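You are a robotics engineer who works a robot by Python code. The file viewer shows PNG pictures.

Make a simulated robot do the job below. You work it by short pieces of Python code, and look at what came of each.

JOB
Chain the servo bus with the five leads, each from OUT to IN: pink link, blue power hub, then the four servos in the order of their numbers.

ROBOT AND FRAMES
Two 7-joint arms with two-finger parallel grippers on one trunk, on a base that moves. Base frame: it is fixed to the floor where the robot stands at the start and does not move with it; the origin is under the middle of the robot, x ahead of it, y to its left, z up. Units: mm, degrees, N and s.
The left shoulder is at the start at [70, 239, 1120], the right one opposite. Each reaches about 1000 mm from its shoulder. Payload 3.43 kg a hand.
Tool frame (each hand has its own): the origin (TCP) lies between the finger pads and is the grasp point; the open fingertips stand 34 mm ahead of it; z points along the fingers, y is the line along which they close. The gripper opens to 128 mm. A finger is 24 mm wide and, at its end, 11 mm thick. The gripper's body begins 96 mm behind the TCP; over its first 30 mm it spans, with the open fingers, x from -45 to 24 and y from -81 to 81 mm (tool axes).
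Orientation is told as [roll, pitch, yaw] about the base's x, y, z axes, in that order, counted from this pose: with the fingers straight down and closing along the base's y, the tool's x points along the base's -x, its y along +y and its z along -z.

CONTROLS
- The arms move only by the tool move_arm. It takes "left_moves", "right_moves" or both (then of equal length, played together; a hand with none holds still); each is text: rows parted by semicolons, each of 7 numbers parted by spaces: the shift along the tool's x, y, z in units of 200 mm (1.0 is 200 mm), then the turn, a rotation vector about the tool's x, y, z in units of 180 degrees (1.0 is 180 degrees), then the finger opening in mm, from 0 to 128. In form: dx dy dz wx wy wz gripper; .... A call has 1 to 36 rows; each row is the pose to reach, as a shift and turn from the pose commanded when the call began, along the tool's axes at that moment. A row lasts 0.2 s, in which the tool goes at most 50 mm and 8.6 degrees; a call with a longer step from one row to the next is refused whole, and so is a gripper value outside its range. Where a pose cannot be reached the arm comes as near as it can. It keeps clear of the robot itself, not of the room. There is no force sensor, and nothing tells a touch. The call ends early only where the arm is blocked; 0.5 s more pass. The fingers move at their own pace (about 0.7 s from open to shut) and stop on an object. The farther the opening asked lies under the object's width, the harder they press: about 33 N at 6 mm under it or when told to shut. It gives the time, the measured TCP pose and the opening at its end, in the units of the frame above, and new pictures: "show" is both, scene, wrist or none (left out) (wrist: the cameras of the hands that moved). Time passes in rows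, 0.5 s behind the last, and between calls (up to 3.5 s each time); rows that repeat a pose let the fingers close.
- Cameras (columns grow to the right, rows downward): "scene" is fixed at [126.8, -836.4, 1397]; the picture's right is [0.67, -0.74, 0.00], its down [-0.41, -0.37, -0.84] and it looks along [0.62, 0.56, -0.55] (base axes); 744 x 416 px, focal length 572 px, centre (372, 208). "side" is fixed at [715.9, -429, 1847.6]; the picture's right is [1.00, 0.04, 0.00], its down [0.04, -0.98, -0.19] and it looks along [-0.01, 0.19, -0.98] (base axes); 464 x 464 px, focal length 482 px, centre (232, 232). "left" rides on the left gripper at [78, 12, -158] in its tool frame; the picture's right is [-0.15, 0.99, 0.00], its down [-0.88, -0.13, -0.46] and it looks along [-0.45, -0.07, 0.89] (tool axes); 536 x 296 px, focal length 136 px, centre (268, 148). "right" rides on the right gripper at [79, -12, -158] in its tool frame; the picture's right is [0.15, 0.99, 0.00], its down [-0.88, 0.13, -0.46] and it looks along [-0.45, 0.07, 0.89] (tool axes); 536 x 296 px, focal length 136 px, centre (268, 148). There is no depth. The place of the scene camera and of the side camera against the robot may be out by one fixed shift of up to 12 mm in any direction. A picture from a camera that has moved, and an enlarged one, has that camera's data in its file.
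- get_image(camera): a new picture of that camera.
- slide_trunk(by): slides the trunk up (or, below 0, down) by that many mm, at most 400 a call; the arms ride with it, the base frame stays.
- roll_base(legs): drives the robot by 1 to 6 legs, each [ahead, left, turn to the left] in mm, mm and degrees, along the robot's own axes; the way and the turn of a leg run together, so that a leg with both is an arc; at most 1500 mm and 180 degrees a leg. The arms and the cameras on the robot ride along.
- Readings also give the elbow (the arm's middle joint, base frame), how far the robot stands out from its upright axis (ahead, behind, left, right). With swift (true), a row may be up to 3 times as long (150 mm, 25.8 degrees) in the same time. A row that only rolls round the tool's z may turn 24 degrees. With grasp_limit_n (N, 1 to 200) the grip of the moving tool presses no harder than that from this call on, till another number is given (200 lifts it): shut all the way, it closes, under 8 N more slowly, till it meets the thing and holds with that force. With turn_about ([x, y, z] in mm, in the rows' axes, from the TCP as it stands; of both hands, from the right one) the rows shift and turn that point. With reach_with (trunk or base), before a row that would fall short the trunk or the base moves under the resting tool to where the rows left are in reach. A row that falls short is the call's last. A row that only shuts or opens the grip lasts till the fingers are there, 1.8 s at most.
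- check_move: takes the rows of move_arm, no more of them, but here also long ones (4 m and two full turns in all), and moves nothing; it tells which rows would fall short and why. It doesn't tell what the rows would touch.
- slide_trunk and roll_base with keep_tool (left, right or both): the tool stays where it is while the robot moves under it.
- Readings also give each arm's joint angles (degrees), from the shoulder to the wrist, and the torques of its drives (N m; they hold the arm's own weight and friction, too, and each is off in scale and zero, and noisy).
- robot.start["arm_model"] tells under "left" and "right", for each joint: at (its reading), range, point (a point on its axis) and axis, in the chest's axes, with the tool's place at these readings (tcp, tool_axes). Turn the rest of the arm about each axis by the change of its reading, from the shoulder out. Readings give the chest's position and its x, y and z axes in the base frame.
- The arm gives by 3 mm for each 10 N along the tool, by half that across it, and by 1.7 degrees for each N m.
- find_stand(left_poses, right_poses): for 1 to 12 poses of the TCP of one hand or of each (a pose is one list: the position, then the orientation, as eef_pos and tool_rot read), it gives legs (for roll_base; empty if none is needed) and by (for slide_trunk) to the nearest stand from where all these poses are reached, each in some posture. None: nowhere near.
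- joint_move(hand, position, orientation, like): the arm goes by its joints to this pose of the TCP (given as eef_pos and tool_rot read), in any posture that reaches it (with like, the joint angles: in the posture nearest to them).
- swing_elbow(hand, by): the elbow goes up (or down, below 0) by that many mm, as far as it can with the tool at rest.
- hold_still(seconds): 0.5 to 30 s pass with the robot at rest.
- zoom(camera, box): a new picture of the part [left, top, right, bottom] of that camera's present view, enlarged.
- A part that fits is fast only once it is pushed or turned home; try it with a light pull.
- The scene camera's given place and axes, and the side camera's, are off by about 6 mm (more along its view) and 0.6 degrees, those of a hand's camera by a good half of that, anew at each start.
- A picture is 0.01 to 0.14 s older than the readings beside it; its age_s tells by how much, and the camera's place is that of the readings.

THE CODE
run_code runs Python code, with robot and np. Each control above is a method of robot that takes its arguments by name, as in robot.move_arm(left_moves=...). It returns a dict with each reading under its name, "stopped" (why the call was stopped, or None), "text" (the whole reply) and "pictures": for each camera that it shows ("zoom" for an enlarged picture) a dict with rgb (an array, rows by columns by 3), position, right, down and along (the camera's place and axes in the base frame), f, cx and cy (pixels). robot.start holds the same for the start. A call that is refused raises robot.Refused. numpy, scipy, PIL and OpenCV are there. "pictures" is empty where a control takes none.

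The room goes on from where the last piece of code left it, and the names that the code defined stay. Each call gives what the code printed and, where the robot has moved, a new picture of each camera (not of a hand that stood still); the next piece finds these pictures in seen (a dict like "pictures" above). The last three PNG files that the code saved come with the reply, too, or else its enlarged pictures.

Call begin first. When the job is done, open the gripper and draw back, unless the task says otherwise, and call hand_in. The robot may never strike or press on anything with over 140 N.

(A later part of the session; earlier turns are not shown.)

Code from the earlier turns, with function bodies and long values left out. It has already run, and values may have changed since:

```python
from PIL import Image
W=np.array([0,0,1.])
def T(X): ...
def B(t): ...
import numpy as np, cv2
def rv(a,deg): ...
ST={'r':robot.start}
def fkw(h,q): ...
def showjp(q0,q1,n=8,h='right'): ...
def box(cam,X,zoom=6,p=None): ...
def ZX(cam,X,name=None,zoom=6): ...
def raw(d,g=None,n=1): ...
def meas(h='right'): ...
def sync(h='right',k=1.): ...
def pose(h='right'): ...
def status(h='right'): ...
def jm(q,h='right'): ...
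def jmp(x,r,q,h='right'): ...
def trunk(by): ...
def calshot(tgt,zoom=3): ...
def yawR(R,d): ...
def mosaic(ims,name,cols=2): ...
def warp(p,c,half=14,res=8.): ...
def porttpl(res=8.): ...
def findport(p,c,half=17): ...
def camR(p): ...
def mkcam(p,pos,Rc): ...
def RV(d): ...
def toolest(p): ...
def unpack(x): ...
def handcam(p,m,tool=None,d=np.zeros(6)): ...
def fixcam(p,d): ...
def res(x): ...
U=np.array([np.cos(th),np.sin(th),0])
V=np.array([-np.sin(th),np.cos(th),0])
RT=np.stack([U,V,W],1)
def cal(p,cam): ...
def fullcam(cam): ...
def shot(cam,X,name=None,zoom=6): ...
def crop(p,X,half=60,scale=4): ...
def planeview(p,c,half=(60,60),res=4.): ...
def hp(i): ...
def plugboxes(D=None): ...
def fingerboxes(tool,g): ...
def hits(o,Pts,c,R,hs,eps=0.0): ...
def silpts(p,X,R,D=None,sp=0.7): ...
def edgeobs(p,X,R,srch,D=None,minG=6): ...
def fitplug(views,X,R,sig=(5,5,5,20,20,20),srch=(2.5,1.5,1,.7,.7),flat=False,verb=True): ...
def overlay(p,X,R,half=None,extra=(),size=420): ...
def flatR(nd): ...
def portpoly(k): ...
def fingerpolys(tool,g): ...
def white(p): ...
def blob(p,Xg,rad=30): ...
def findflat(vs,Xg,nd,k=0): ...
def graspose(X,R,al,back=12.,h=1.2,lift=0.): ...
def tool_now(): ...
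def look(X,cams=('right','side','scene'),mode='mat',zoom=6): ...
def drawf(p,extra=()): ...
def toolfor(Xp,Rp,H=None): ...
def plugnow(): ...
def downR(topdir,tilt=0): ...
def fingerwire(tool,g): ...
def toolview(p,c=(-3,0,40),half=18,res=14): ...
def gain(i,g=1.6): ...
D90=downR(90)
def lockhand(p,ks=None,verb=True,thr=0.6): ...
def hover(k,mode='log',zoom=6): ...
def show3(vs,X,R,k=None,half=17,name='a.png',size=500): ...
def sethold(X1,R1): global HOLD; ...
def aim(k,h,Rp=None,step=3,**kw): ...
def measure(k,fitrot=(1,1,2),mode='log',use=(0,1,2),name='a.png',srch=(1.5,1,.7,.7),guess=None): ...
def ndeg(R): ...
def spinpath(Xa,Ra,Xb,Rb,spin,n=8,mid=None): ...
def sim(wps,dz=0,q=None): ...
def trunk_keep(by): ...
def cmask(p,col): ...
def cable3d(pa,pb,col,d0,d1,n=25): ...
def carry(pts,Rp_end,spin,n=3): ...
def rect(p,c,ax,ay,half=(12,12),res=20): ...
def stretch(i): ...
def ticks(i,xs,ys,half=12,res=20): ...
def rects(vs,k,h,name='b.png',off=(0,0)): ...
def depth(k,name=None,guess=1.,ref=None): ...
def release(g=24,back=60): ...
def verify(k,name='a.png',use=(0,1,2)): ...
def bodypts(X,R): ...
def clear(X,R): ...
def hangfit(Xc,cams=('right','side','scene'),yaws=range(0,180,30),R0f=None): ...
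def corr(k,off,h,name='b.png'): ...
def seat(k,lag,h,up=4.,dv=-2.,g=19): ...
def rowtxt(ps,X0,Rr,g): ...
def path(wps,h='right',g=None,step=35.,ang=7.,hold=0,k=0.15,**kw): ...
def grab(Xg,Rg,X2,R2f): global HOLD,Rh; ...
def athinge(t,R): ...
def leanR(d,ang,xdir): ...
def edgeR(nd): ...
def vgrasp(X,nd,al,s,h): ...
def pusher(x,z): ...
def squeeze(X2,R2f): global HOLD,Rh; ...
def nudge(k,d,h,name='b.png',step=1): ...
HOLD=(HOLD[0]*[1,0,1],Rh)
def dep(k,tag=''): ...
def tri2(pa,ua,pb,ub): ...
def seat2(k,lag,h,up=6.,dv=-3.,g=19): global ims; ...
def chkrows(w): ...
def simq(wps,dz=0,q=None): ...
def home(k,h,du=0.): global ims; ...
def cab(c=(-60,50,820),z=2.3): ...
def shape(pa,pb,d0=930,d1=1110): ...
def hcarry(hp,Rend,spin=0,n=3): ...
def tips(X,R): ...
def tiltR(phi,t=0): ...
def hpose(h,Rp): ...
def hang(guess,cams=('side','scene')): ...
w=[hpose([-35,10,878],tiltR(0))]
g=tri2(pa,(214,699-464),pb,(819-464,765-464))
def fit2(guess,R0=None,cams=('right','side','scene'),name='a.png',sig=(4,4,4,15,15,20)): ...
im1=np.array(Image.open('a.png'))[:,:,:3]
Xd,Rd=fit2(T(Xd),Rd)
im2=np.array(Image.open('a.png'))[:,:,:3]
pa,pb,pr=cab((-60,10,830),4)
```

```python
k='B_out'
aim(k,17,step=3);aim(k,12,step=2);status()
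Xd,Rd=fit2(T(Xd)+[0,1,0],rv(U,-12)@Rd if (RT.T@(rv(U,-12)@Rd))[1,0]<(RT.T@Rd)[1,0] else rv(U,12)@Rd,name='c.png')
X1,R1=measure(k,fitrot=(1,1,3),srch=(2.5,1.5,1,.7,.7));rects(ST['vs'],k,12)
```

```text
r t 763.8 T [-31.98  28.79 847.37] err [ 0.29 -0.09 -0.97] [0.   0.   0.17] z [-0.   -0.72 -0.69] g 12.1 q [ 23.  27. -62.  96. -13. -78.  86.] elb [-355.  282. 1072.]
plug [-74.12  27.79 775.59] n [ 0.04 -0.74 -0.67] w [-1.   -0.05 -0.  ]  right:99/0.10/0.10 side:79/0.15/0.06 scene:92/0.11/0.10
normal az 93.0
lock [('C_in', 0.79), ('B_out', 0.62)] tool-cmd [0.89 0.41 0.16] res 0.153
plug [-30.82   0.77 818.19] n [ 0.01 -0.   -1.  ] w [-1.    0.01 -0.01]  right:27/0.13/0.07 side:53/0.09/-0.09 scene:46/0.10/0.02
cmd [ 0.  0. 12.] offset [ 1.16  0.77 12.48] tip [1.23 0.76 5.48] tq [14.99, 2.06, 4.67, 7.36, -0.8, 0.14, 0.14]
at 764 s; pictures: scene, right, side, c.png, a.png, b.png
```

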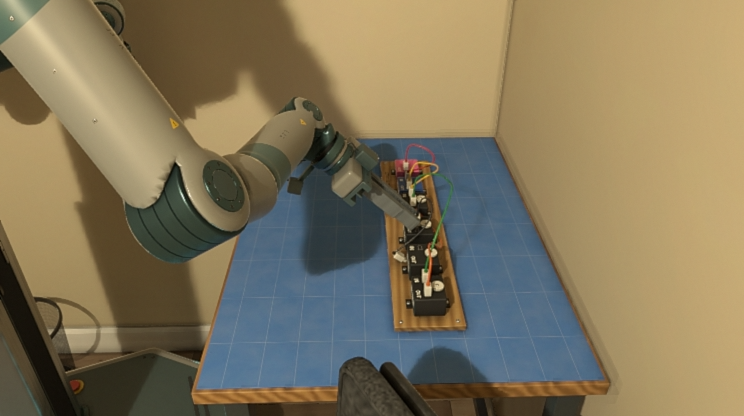

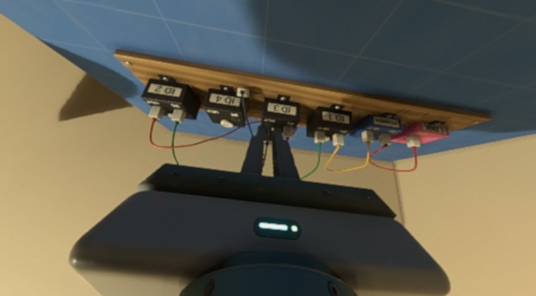

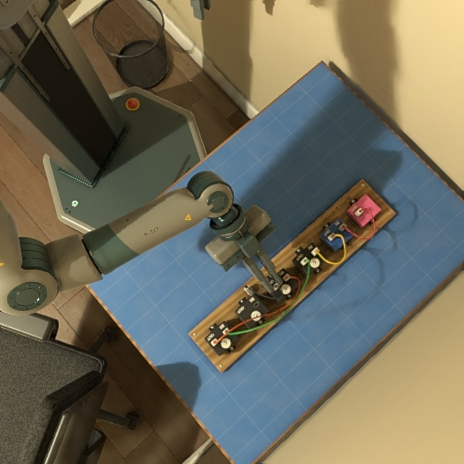

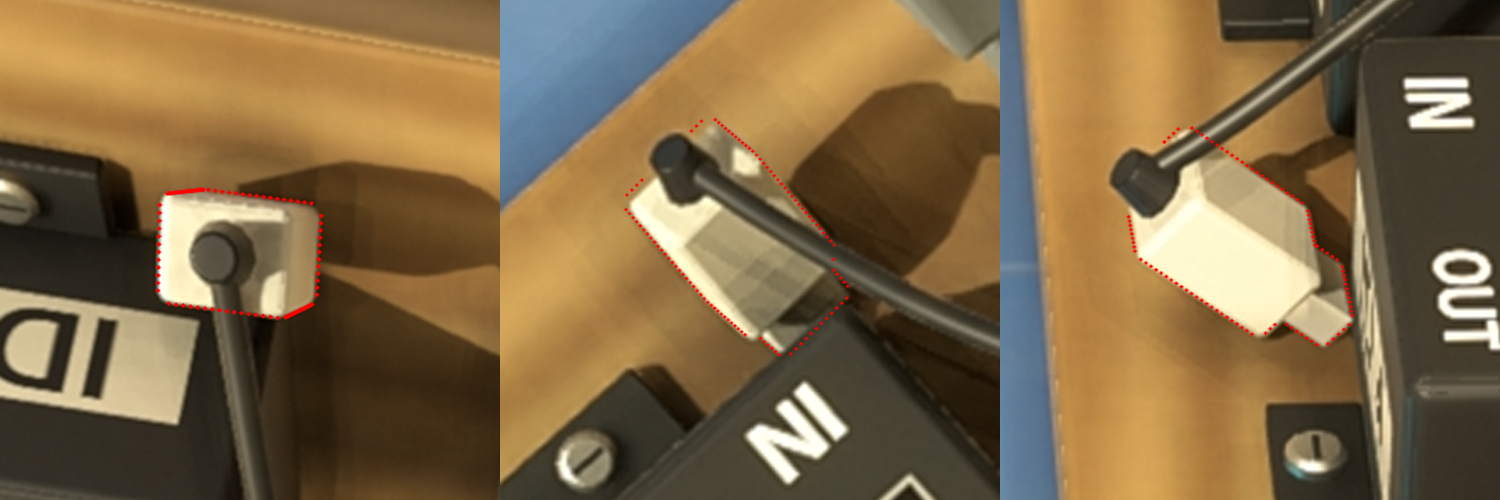

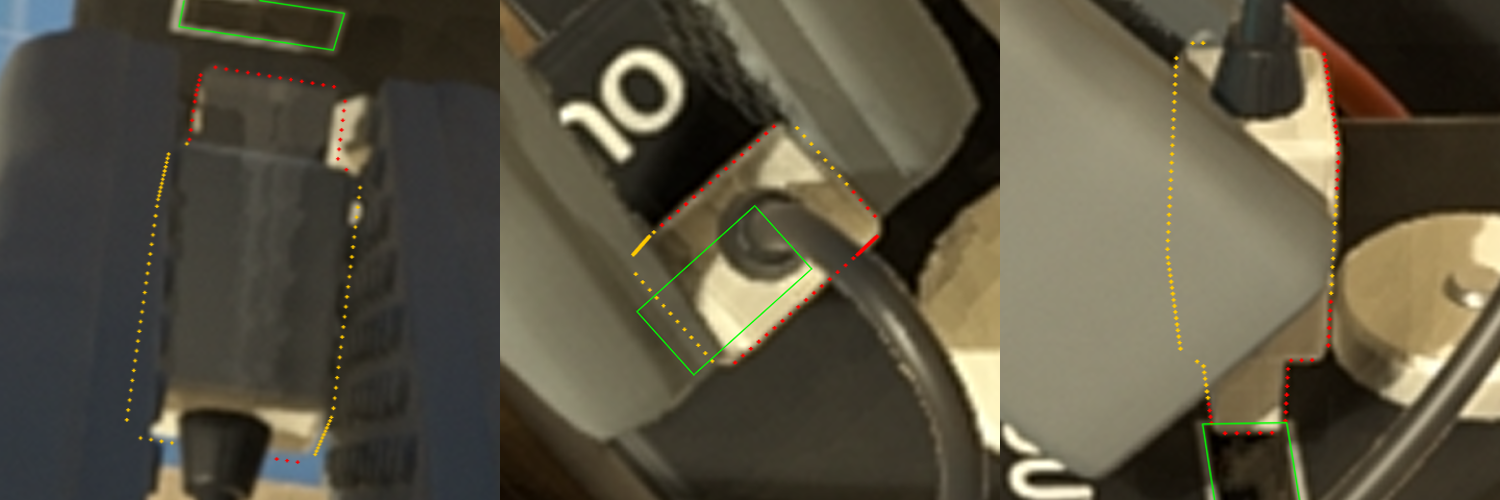

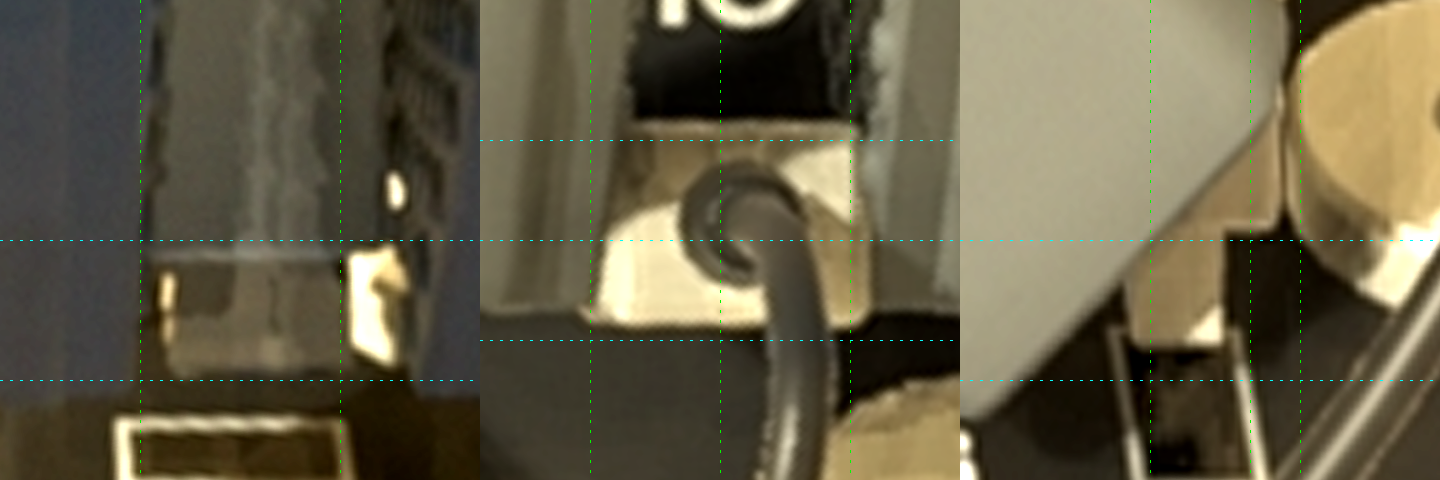

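```python
path([hpose([-36,6,855],D90),hpose([-38,14,880],D90),hpose([-45,45,890],D90),hpose([-55,85,892],D90),hpose([-62,120,890],D90)],step=6);robot.hold_still(seconds=1.5);status()
pa,pb,pr=cab((-70,70,820),4)
```

```text
r t 769.8 T [-62.16 148.63 898.61] err [-0.89 -0.91 -0.31] [0.   0.   0.15] z [ 0.   -0.72 -0.69] g 12.1 q [ 15.  31. -65. 118. -20. -94.  87.] elb [-403.  328. 1064.]
at 771 s; pictures: scene, right, side, b.png
```

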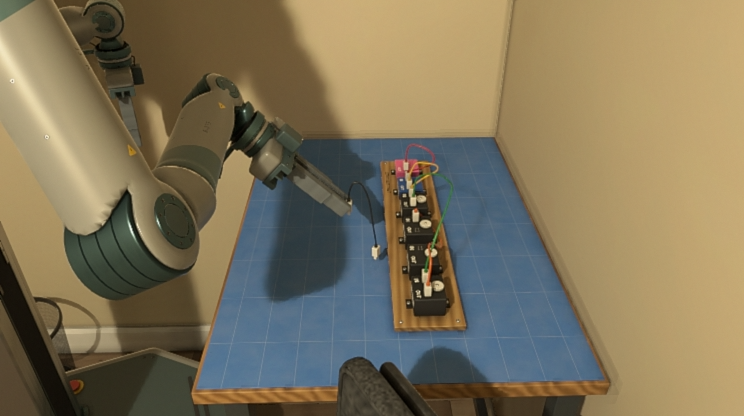

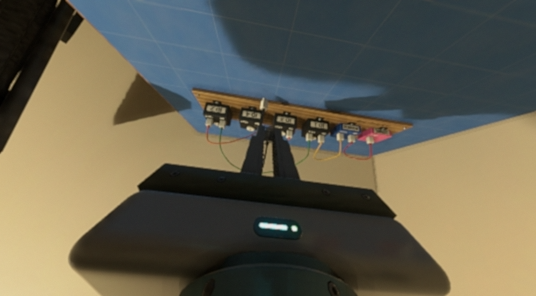

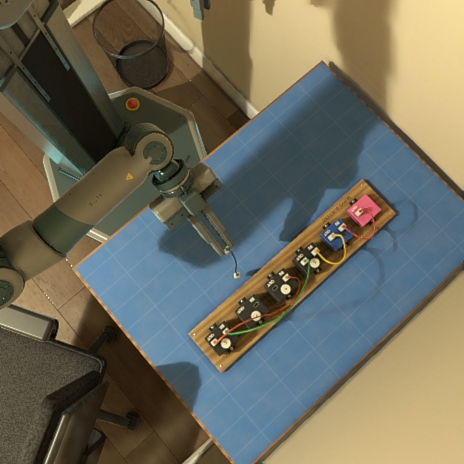

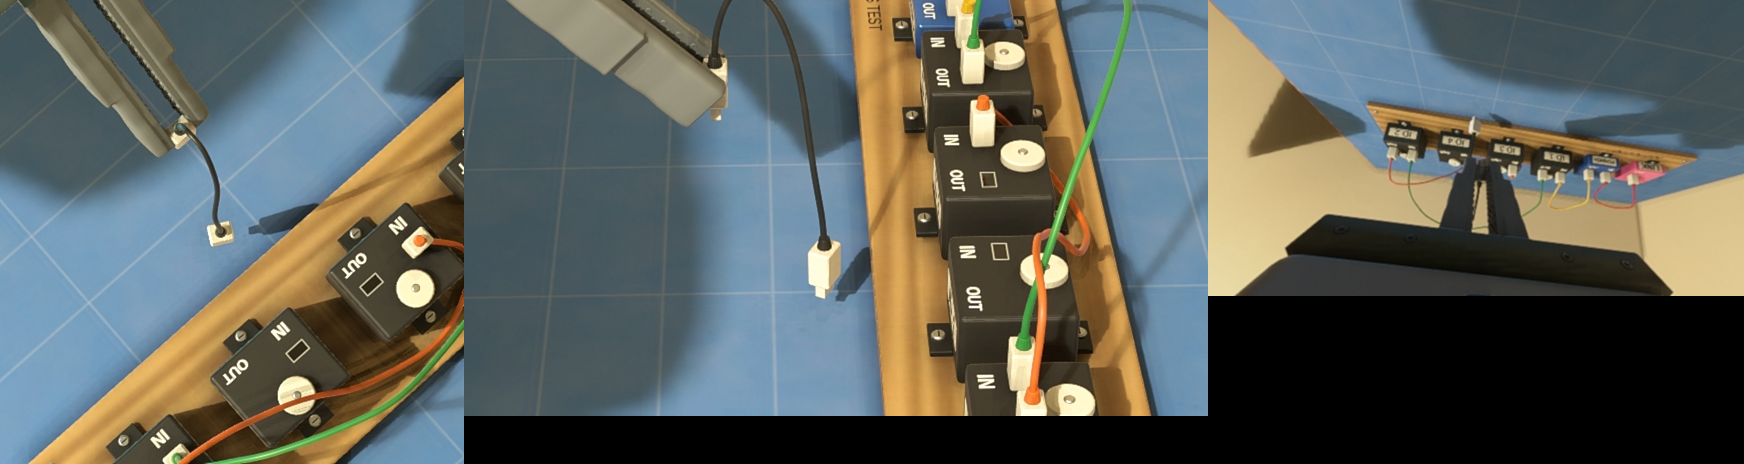

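```python
g=tri2(pa,(220,235),pb,(824-464,265));print(g)
Xd,Rd=hang(g[0]);print('held front',T(plugnow()[0]))
```

```text
(array([-74.,  75., 792.]), [0, 0])
[170, 154, 78, 59, 56, 49] [-73.51  74.49 783.3 ] n [-0.   -0.01 -1.  ] normal [ 0.47  0.88 -0.01] 61.99541636708845
held front [-62.14 119.84 868.95]
at 771 s; pictures: a.png
```

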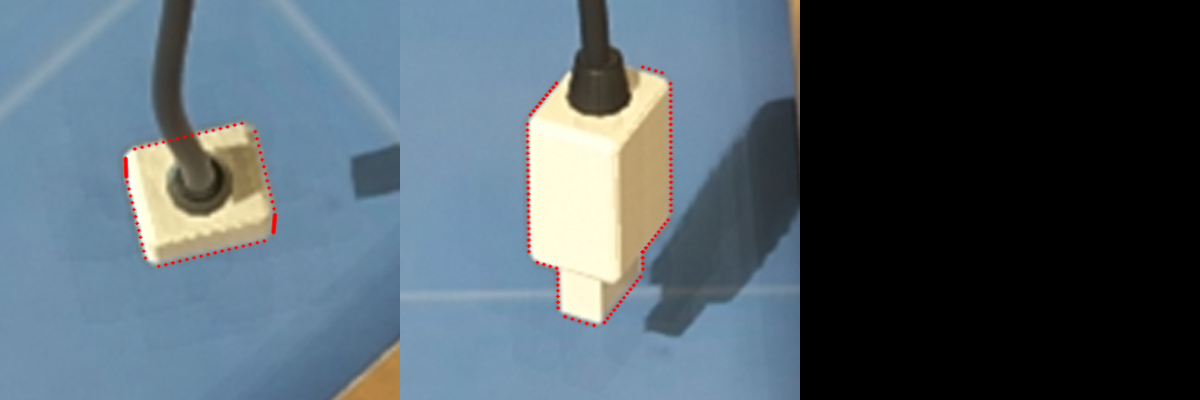

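```python
path([hpose([-66,115,880],D90),hpose([-66,115,872],D90)],step=3);robot.hold_still(seconds=.5)
path([hpose([-65,103,869],D90),hpose([-63,92,860],D90)],step=3);status()
pa,pb,pr=cab((-70,55,800),5);im1=np.array(Image.open('b.png'))
path([hpose([-58,78,848],D90),hpose([-50,60,840],D90)],step=3);status()
pa,pb,pr=cab((-70,45,800),5);im2=np.array(Image.open('b.png'));mosaic([im1,im2],'b.png',1)
```

```text
r t 775.8 T [-62.83 120.92 868.65] err [ 0.95  0.73 -0.05] [0.   0.   0.15] z [ 0.   -0.72 -0.69] g 12.1 q [ 16.  31. -65. 112. -19. -88.  88.] elb [-397.  318. 1064.]
r t 779.2 T [-49.94  88.91 848.49] err [ 0.34  0.66 -0.99] [0.   0.   0.15] z [ 0.   -0.72 -0.69] g 12.1 q [ 18.  29. -64. 104. -17. -83.  89.] elb [-381.  310. 1061.]
at 779 s; pictures: scene, right, side, b.png
```

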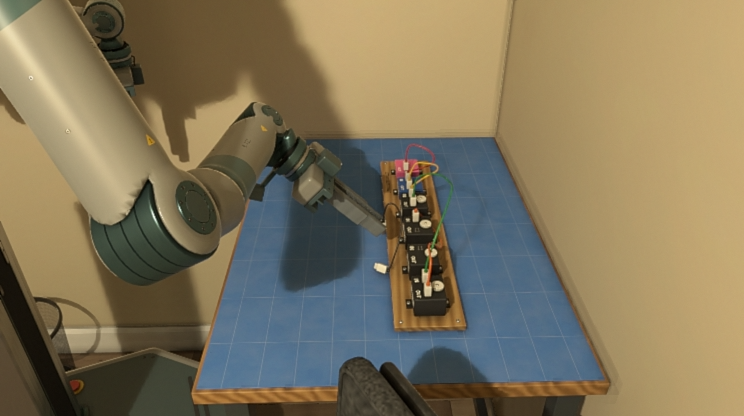

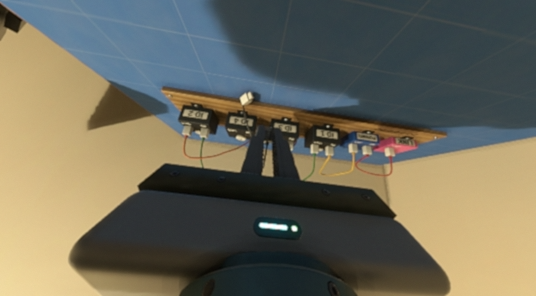

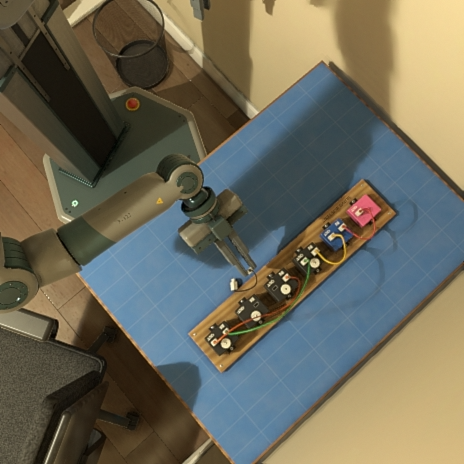

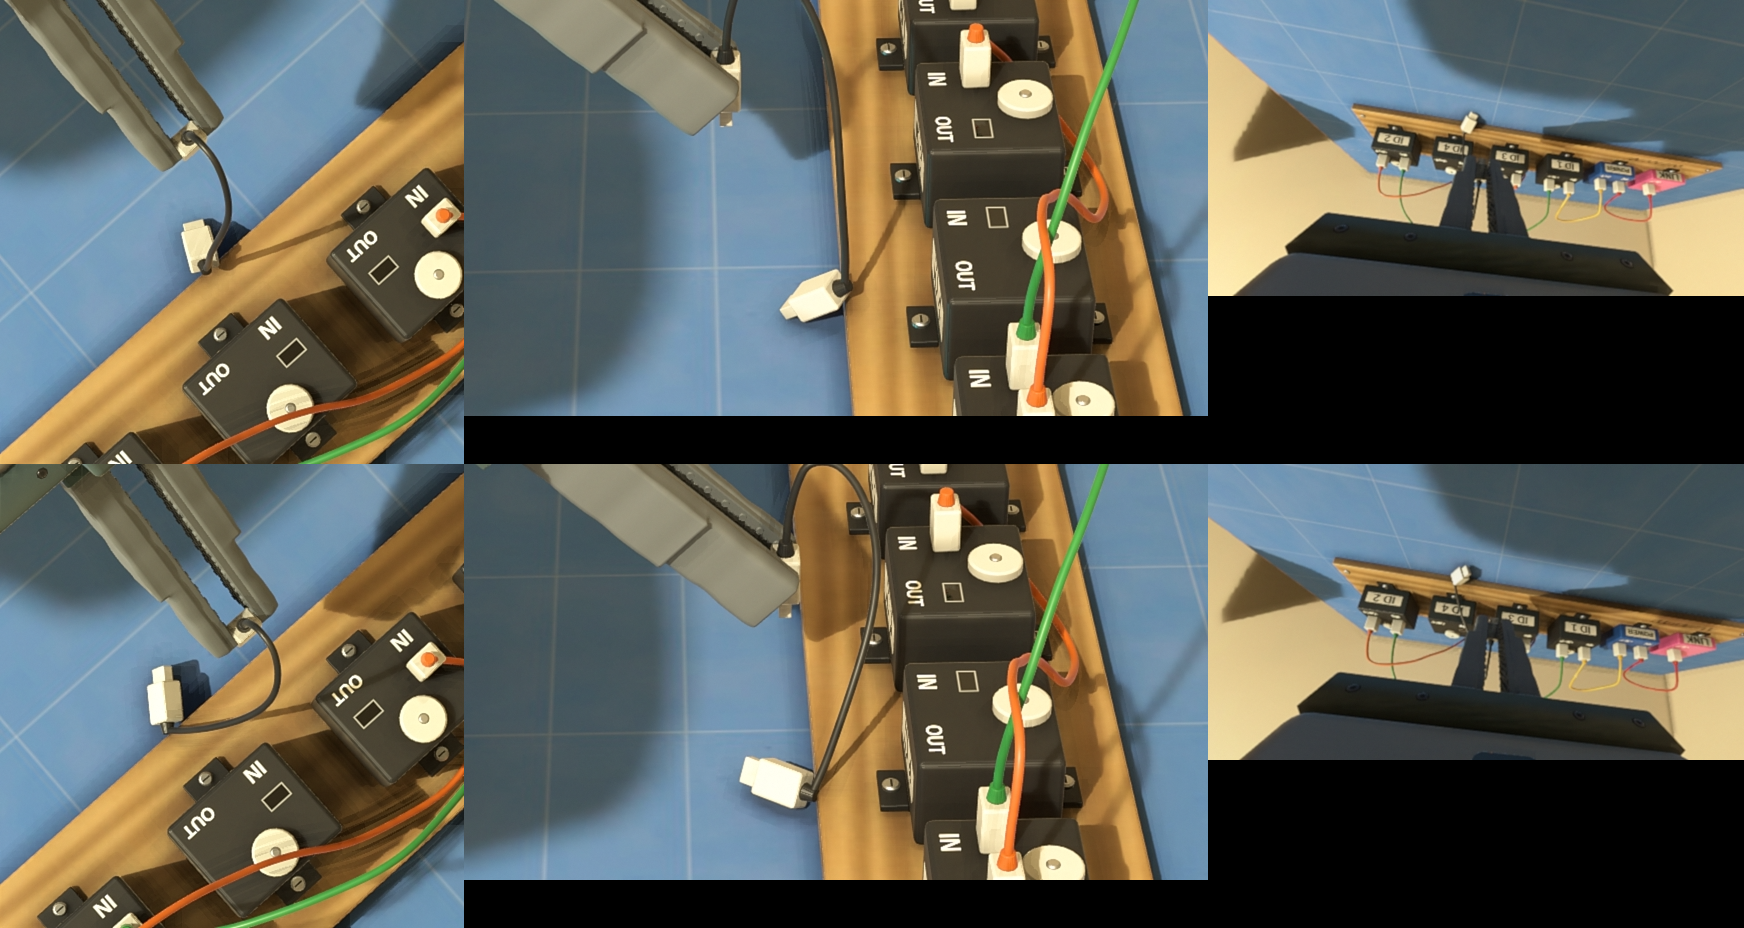

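```python
path([hpose([-42,38,842],D90)],step=3)
pa,pb,pr=cab((-70,35,800),5);im1=np.array(Image.open('b.png'))
path([hpose([-35,14,842],D90)],step=3);aim(k,12,step=2);status()
pa,pb,pr=cab((-70,35,800),5);im2=np.array(Image.open('b.png'));mosaic([im1,im2],'b.png',1)
```

```text
r t 786.1 T [-31.98  28.79 847.37] err [-0.18  1.74  0.03] [-0.    0.07  0.  ] z [ 0.   -0.72 -0.69] g 12.1 q [ 24.  27. -62.  96. -13. -78.  86.] elb [-358.  281. 1076.]
at 786 s; pictures: scene, right, side, b.png
```

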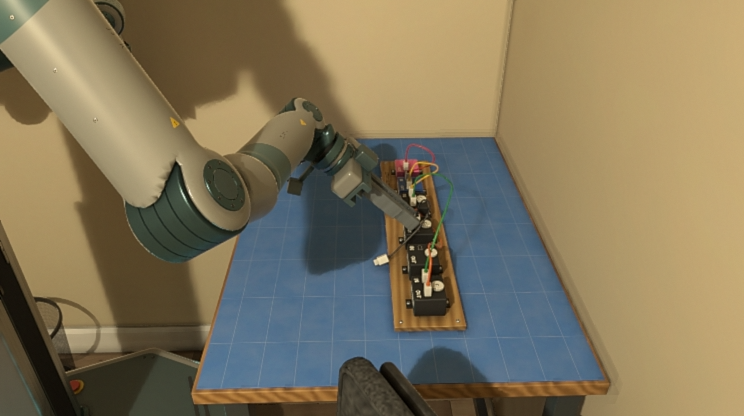

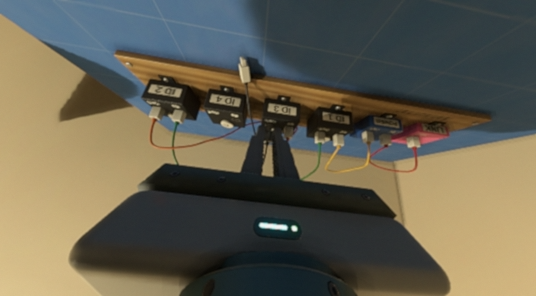

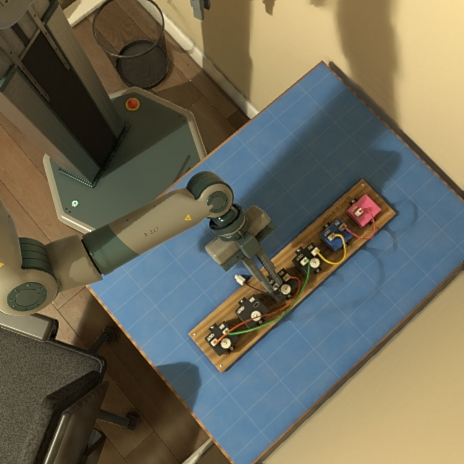

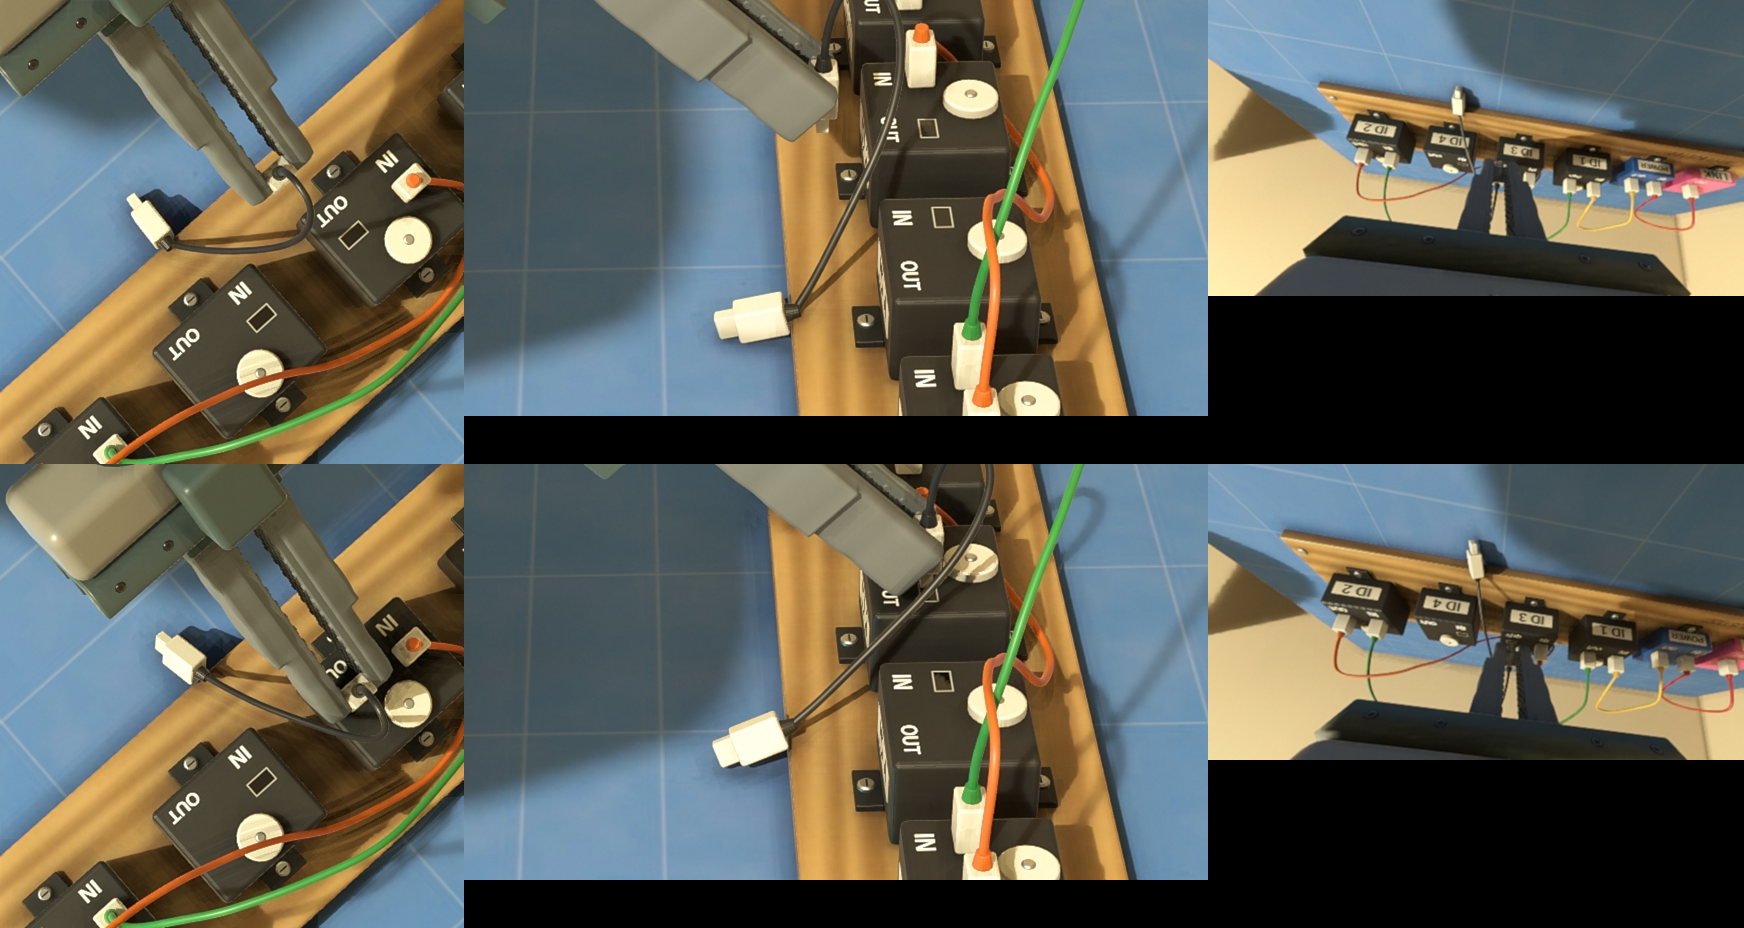

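```python
import inspect
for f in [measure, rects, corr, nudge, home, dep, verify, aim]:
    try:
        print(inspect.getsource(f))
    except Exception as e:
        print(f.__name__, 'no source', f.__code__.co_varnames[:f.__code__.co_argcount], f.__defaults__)
status()
print(k, HOLD)
```

```text
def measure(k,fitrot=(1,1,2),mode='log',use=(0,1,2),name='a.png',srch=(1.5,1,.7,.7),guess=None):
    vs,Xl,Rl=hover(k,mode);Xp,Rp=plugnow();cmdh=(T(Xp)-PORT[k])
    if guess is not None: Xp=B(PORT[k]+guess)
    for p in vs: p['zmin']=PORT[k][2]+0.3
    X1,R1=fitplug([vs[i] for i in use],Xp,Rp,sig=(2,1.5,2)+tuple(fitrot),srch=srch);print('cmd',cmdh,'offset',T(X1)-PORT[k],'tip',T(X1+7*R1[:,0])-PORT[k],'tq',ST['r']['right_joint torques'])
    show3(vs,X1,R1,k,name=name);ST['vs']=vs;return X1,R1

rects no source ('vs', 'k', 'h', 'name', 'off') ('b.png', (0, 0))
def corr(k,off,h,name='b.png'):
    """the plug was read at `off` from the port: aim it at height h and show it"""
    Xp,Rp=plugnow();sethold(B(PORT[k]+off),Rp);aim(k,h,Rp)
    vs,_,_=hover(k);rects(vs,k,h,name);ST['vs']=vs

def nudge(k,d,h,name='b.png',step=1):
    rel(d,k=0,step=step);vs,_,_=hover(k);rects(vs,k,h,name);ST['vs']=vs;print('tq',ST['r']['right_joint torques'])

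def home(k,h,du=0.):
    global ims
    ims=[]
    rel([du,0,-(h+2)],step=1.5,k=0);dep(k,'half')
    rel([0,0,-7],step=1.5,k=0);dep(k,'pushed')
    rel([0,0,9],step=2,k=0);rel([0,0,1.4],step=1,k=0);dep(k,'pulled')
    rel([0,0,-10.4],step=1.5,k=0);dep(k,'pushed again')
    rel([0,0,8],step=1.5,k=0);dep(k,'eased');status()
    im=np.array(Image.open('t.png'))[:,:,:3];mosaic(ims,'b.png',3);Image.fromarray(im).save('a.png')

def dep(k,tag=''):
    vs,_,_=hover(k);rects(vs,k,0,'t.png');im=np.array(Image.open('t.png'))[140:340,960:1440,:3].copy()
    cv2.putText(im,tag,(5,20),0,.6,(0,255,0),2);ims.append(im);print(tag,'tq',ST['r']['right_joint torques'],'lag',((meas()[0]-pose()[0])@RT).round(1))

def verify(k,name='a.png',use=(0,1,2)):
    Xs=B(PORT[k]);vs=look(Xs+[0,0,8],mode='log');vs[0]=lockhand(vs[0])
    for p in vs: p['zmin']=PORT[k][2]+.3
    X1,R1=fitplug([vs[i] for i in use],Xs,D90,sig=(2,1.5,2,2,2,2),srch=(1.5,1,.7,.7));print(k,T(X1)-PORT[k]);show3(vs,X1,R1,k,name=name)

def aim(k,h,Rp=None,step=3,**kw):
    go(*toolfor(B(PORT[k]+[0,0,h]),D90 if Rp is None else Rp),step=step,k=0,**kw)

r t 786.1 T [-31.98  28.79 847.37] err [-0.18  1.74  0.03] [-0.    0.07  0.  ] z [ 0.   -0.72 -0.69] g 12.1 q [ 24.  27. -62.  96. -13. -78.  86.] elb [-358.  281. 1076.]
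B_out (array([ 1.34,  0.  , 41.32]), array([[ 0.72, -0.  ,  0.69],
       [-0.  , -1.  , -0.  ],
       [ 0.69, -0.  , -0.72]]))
at 786 s; pictures: none, as the robot has not moved
```

```python
X1,R1=measure(k,fitrot=(1,1,3),srch=(2.5,1.5,1,.7,.7)); rects(ST['vs'],k,12); print(ndeg(R1) if 0 else (R1.T@np.array([U,V,W]).T).round(3))
```

```text
lock [('C_in', 0.83), ('B_out', 0.62)] tool-cmd [ 0.53  0.84 -0.42] res 0.186
plug [-31.27   0.95 817.58] n [ 0.01 -0.01 -1.  ] w [-1.    0.01 -0.01]  right:28/0.11/0.08 side:55/0.08/-0.08 scene:44/0.09/0.02
cmd [ 0.  0. 12.] offset [ 0.71  0.95 11.87] tip [0.75 0.91 4.87] tq [16.19, 2.2, 5.3, 7.4, -0.6, 0.1, 0.08]
[[ 0.01 -0.01 -1.  ]
 [-1.    0.01 -0.01]
 [ 0.01  1.   -0.01]]
at 786 s; pictures: a.png, b.png
```

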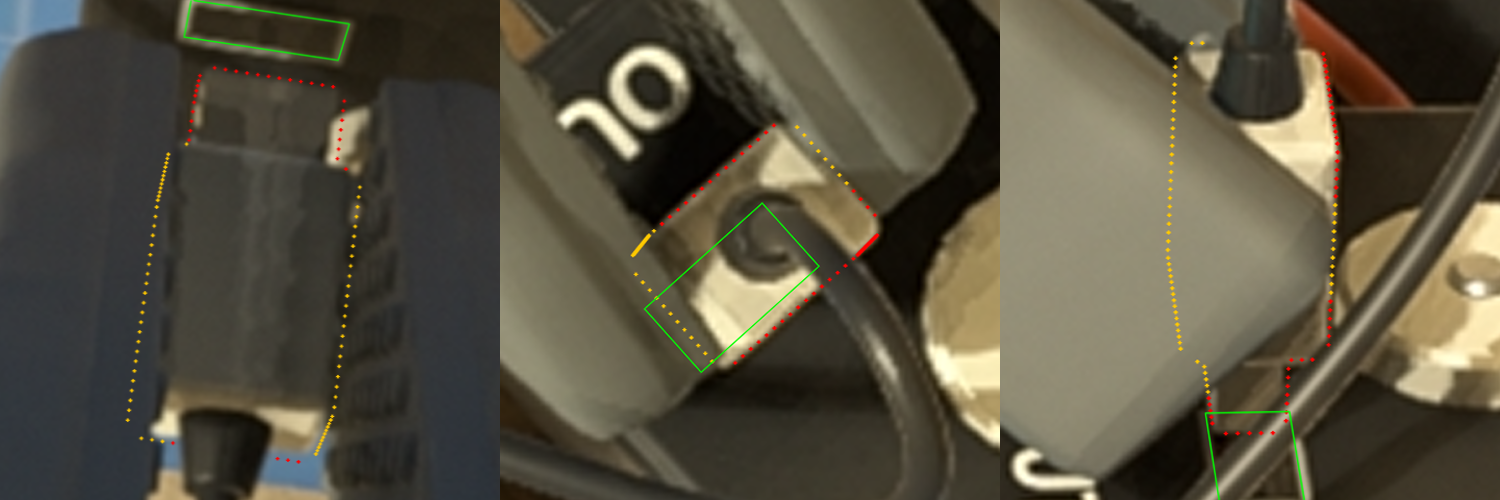

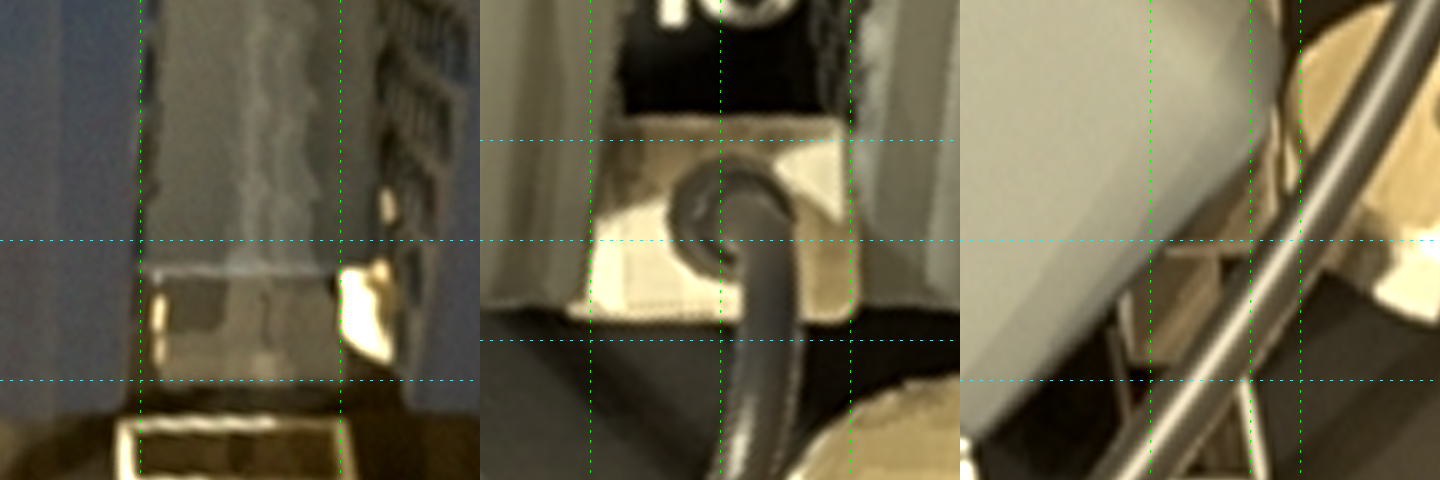

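```python
corr(k,np.array([0.7,0.95,11.9]),8); X1,R1=measure(k,fitrot=(1,1,2)); status()
```

```text
lock [('C_in', 0.8)] tool-cmd [-0.2  -0.13 -0.51] res 0.024
lock [('C_in', 0.8)] tool-cmd [-0.2  -0.13 -0.51] res 0.024
plug [-32.64  -0.38 813.76] n [-0.01 -0.01 -1.  ] w [-1.    0.01  0.01]  right:30/0.11/0.03 side:47/0.09/-0.09 scene:37/0.04/-0.04
cmd [ 0. -0.  8.] offset [-0.66 -0.38  8.05] tip [-0.7  -0.41  1.05] tq [14.67, 1.87, 5.1, 7.2, -0.71, 0.07, 0.13]
r t 786.9 T [-32.68  27.84 843.47] err [-1.54  0.23 -1.17] [0.   0.   0.07] z [ 0.   -0.72 -0.69] g 12.1 q [ 23.  27. -62.  95. -13. -77.  86.] elb [-356.  283. 1073.]
at 787 s; pictures: scene, right, side, b.png, a.png
```

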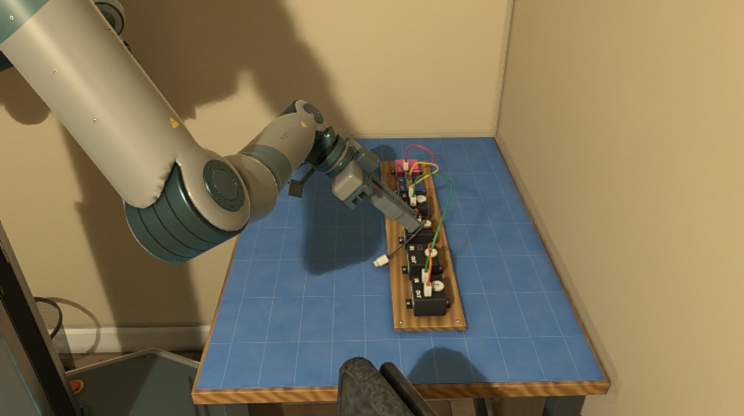

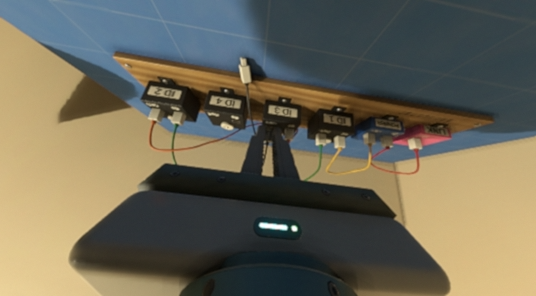

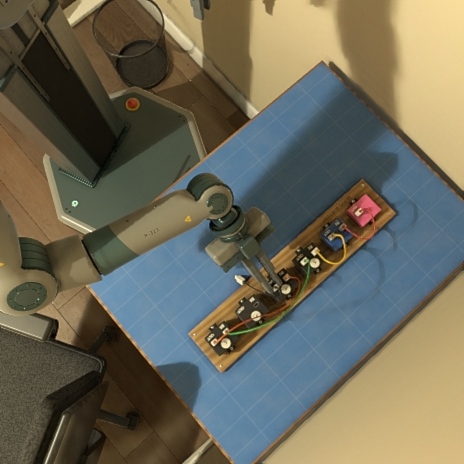

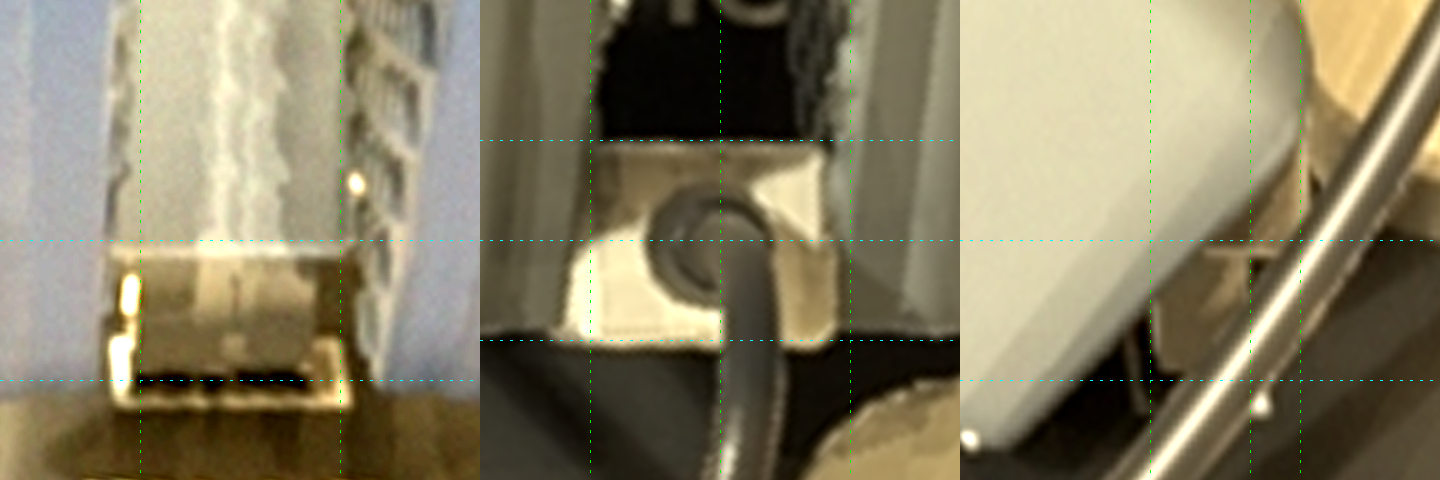

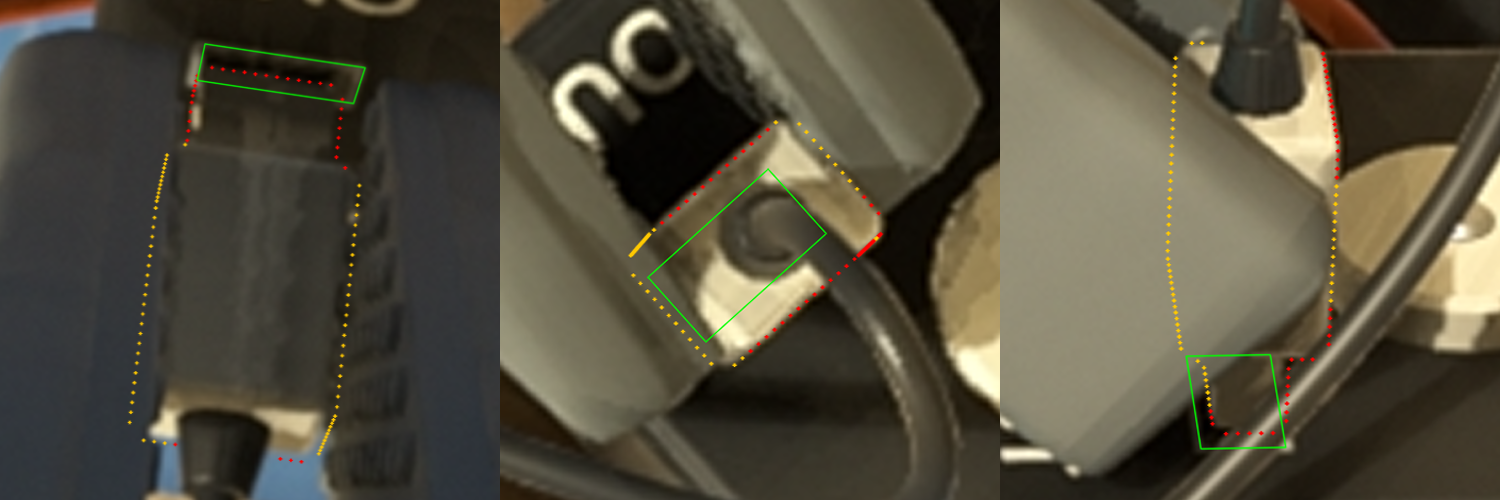

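```python
nudge(k,[0.5,0.25,0],8); status()
```

```text
lock [('C_in', 0.79)] tool-cmd [-0.67 -0.23 -0.55] res 0.018
tq [14.92, 1.85, 4.72, 7.5, -0.76, 0.01, 0.05]
r t 787.1 T [-32.18  28.09 843.47] err [-2.04 -0.02 -1.37] [0.   0.   0.07] z [ 0.   -0.72 -0.69] g 12.1 q [ 23.  27. -62.  95. -13. -77.  86.] elb [-356.  283. 1073.]
at 787 s; pictures: scene, side, b.png
```

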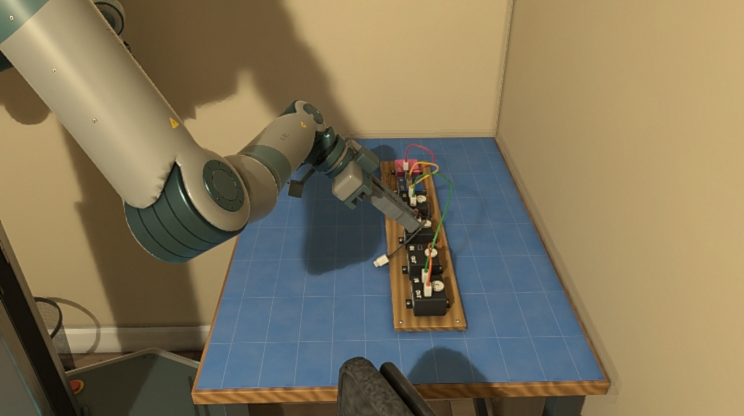

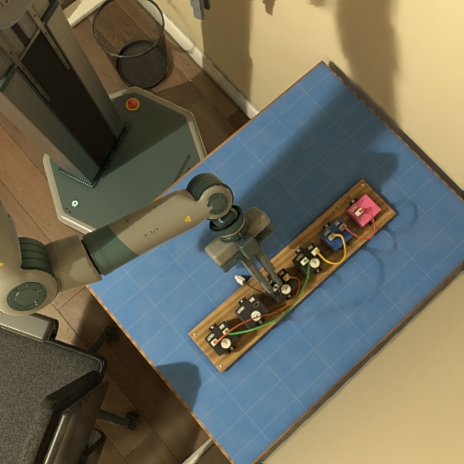

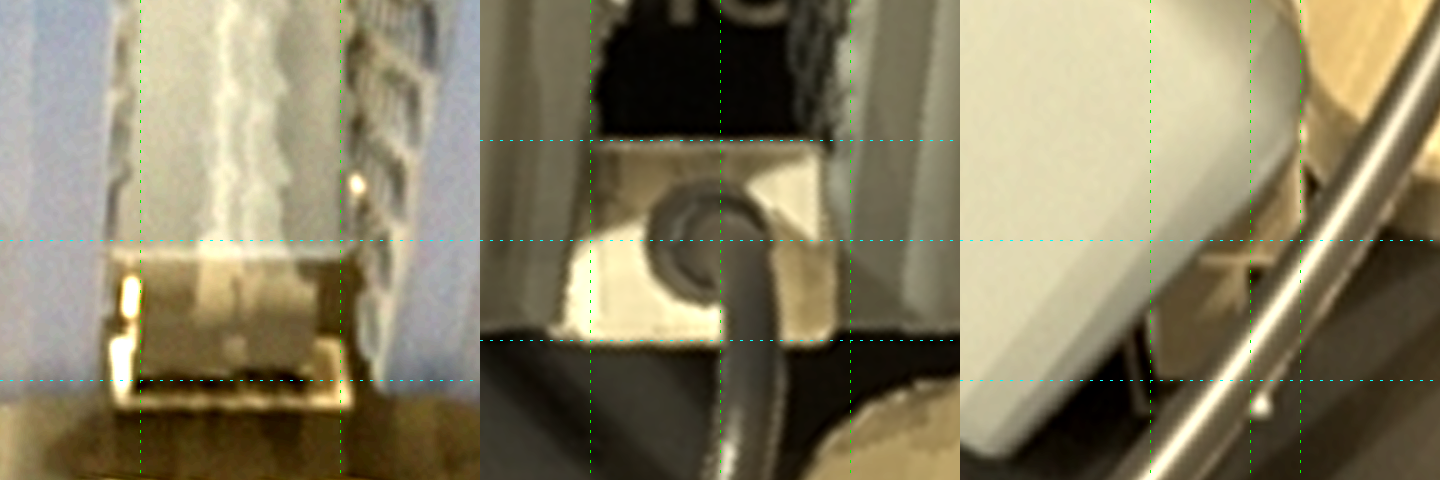

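```python
nudge(k,[0.1,0,-3],5); status()
```

```text
lock [('C_in', 0.76)] tool-cmd [ 0.52 -0.49  1.29] res 0.021
tq [15.4, 3.17, 5.26, 6.98, -0.86, 0.18, 0.06]
r t 788.0 T [-32.08  28.09 840.47] err [0.33 0.12 1.73] [ 0.1  -0.   -0.23] z [ 0.   -0.72 -0.69] g 12.1 q [ 23.  27. -62.  95. -13. -77.  86.] elb [-354.  286. 1071.]
at 788 s; pictures: scene, side, b.png
```

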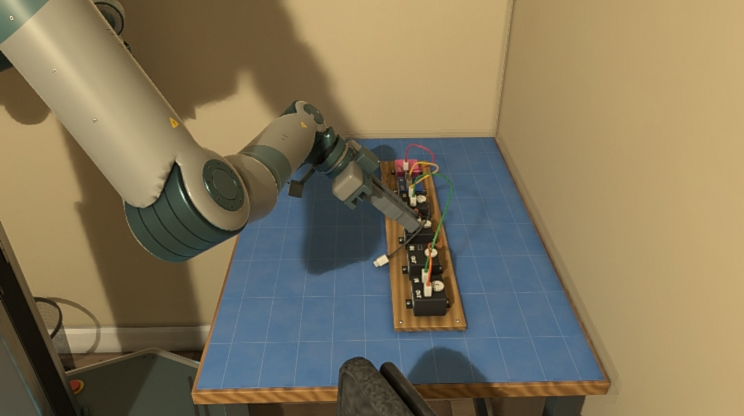

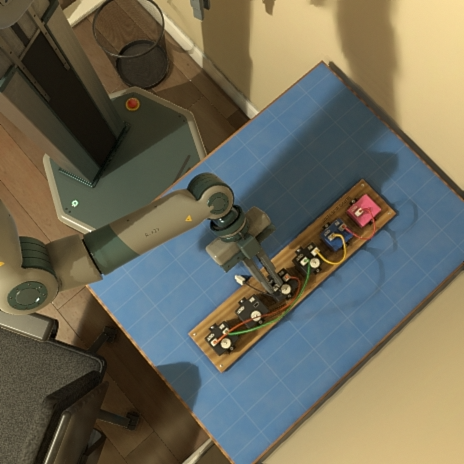

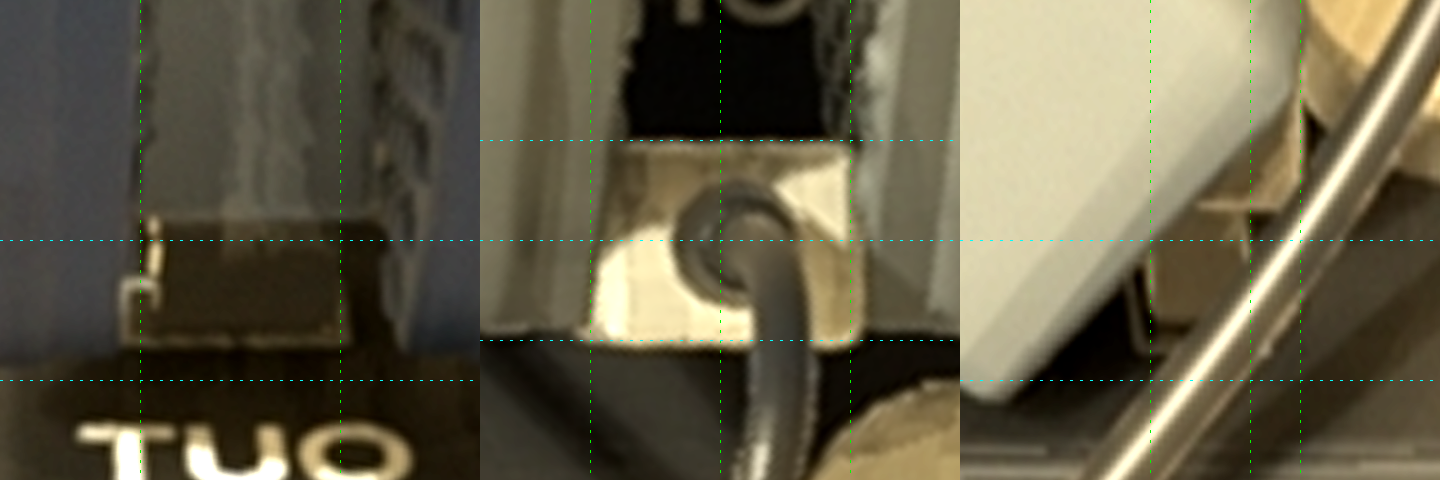

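```python
nudge(k,[-0.65,0,0.5],5.5); status()
```

```text
lock [('C_in', 0.78)] tool-cmd [ 1.06 -0.36  0.48] res 0.03
tq [14.59, 3.52, 5.02, 6.33, -0.75, -0.04, 0.02]
r t 788.3 T [-32.73  28.09 840.97] err [0.91 0.18 0.93] [-0.   -0.07  0.04] z [ 0.   -0.72 -0.69] g 12.1 q [ 23.  27. -62.  95. -13. -77.  86.] elb [-354.  286. 1071.]
at 788 s; pictures: scene, side, b.png
```

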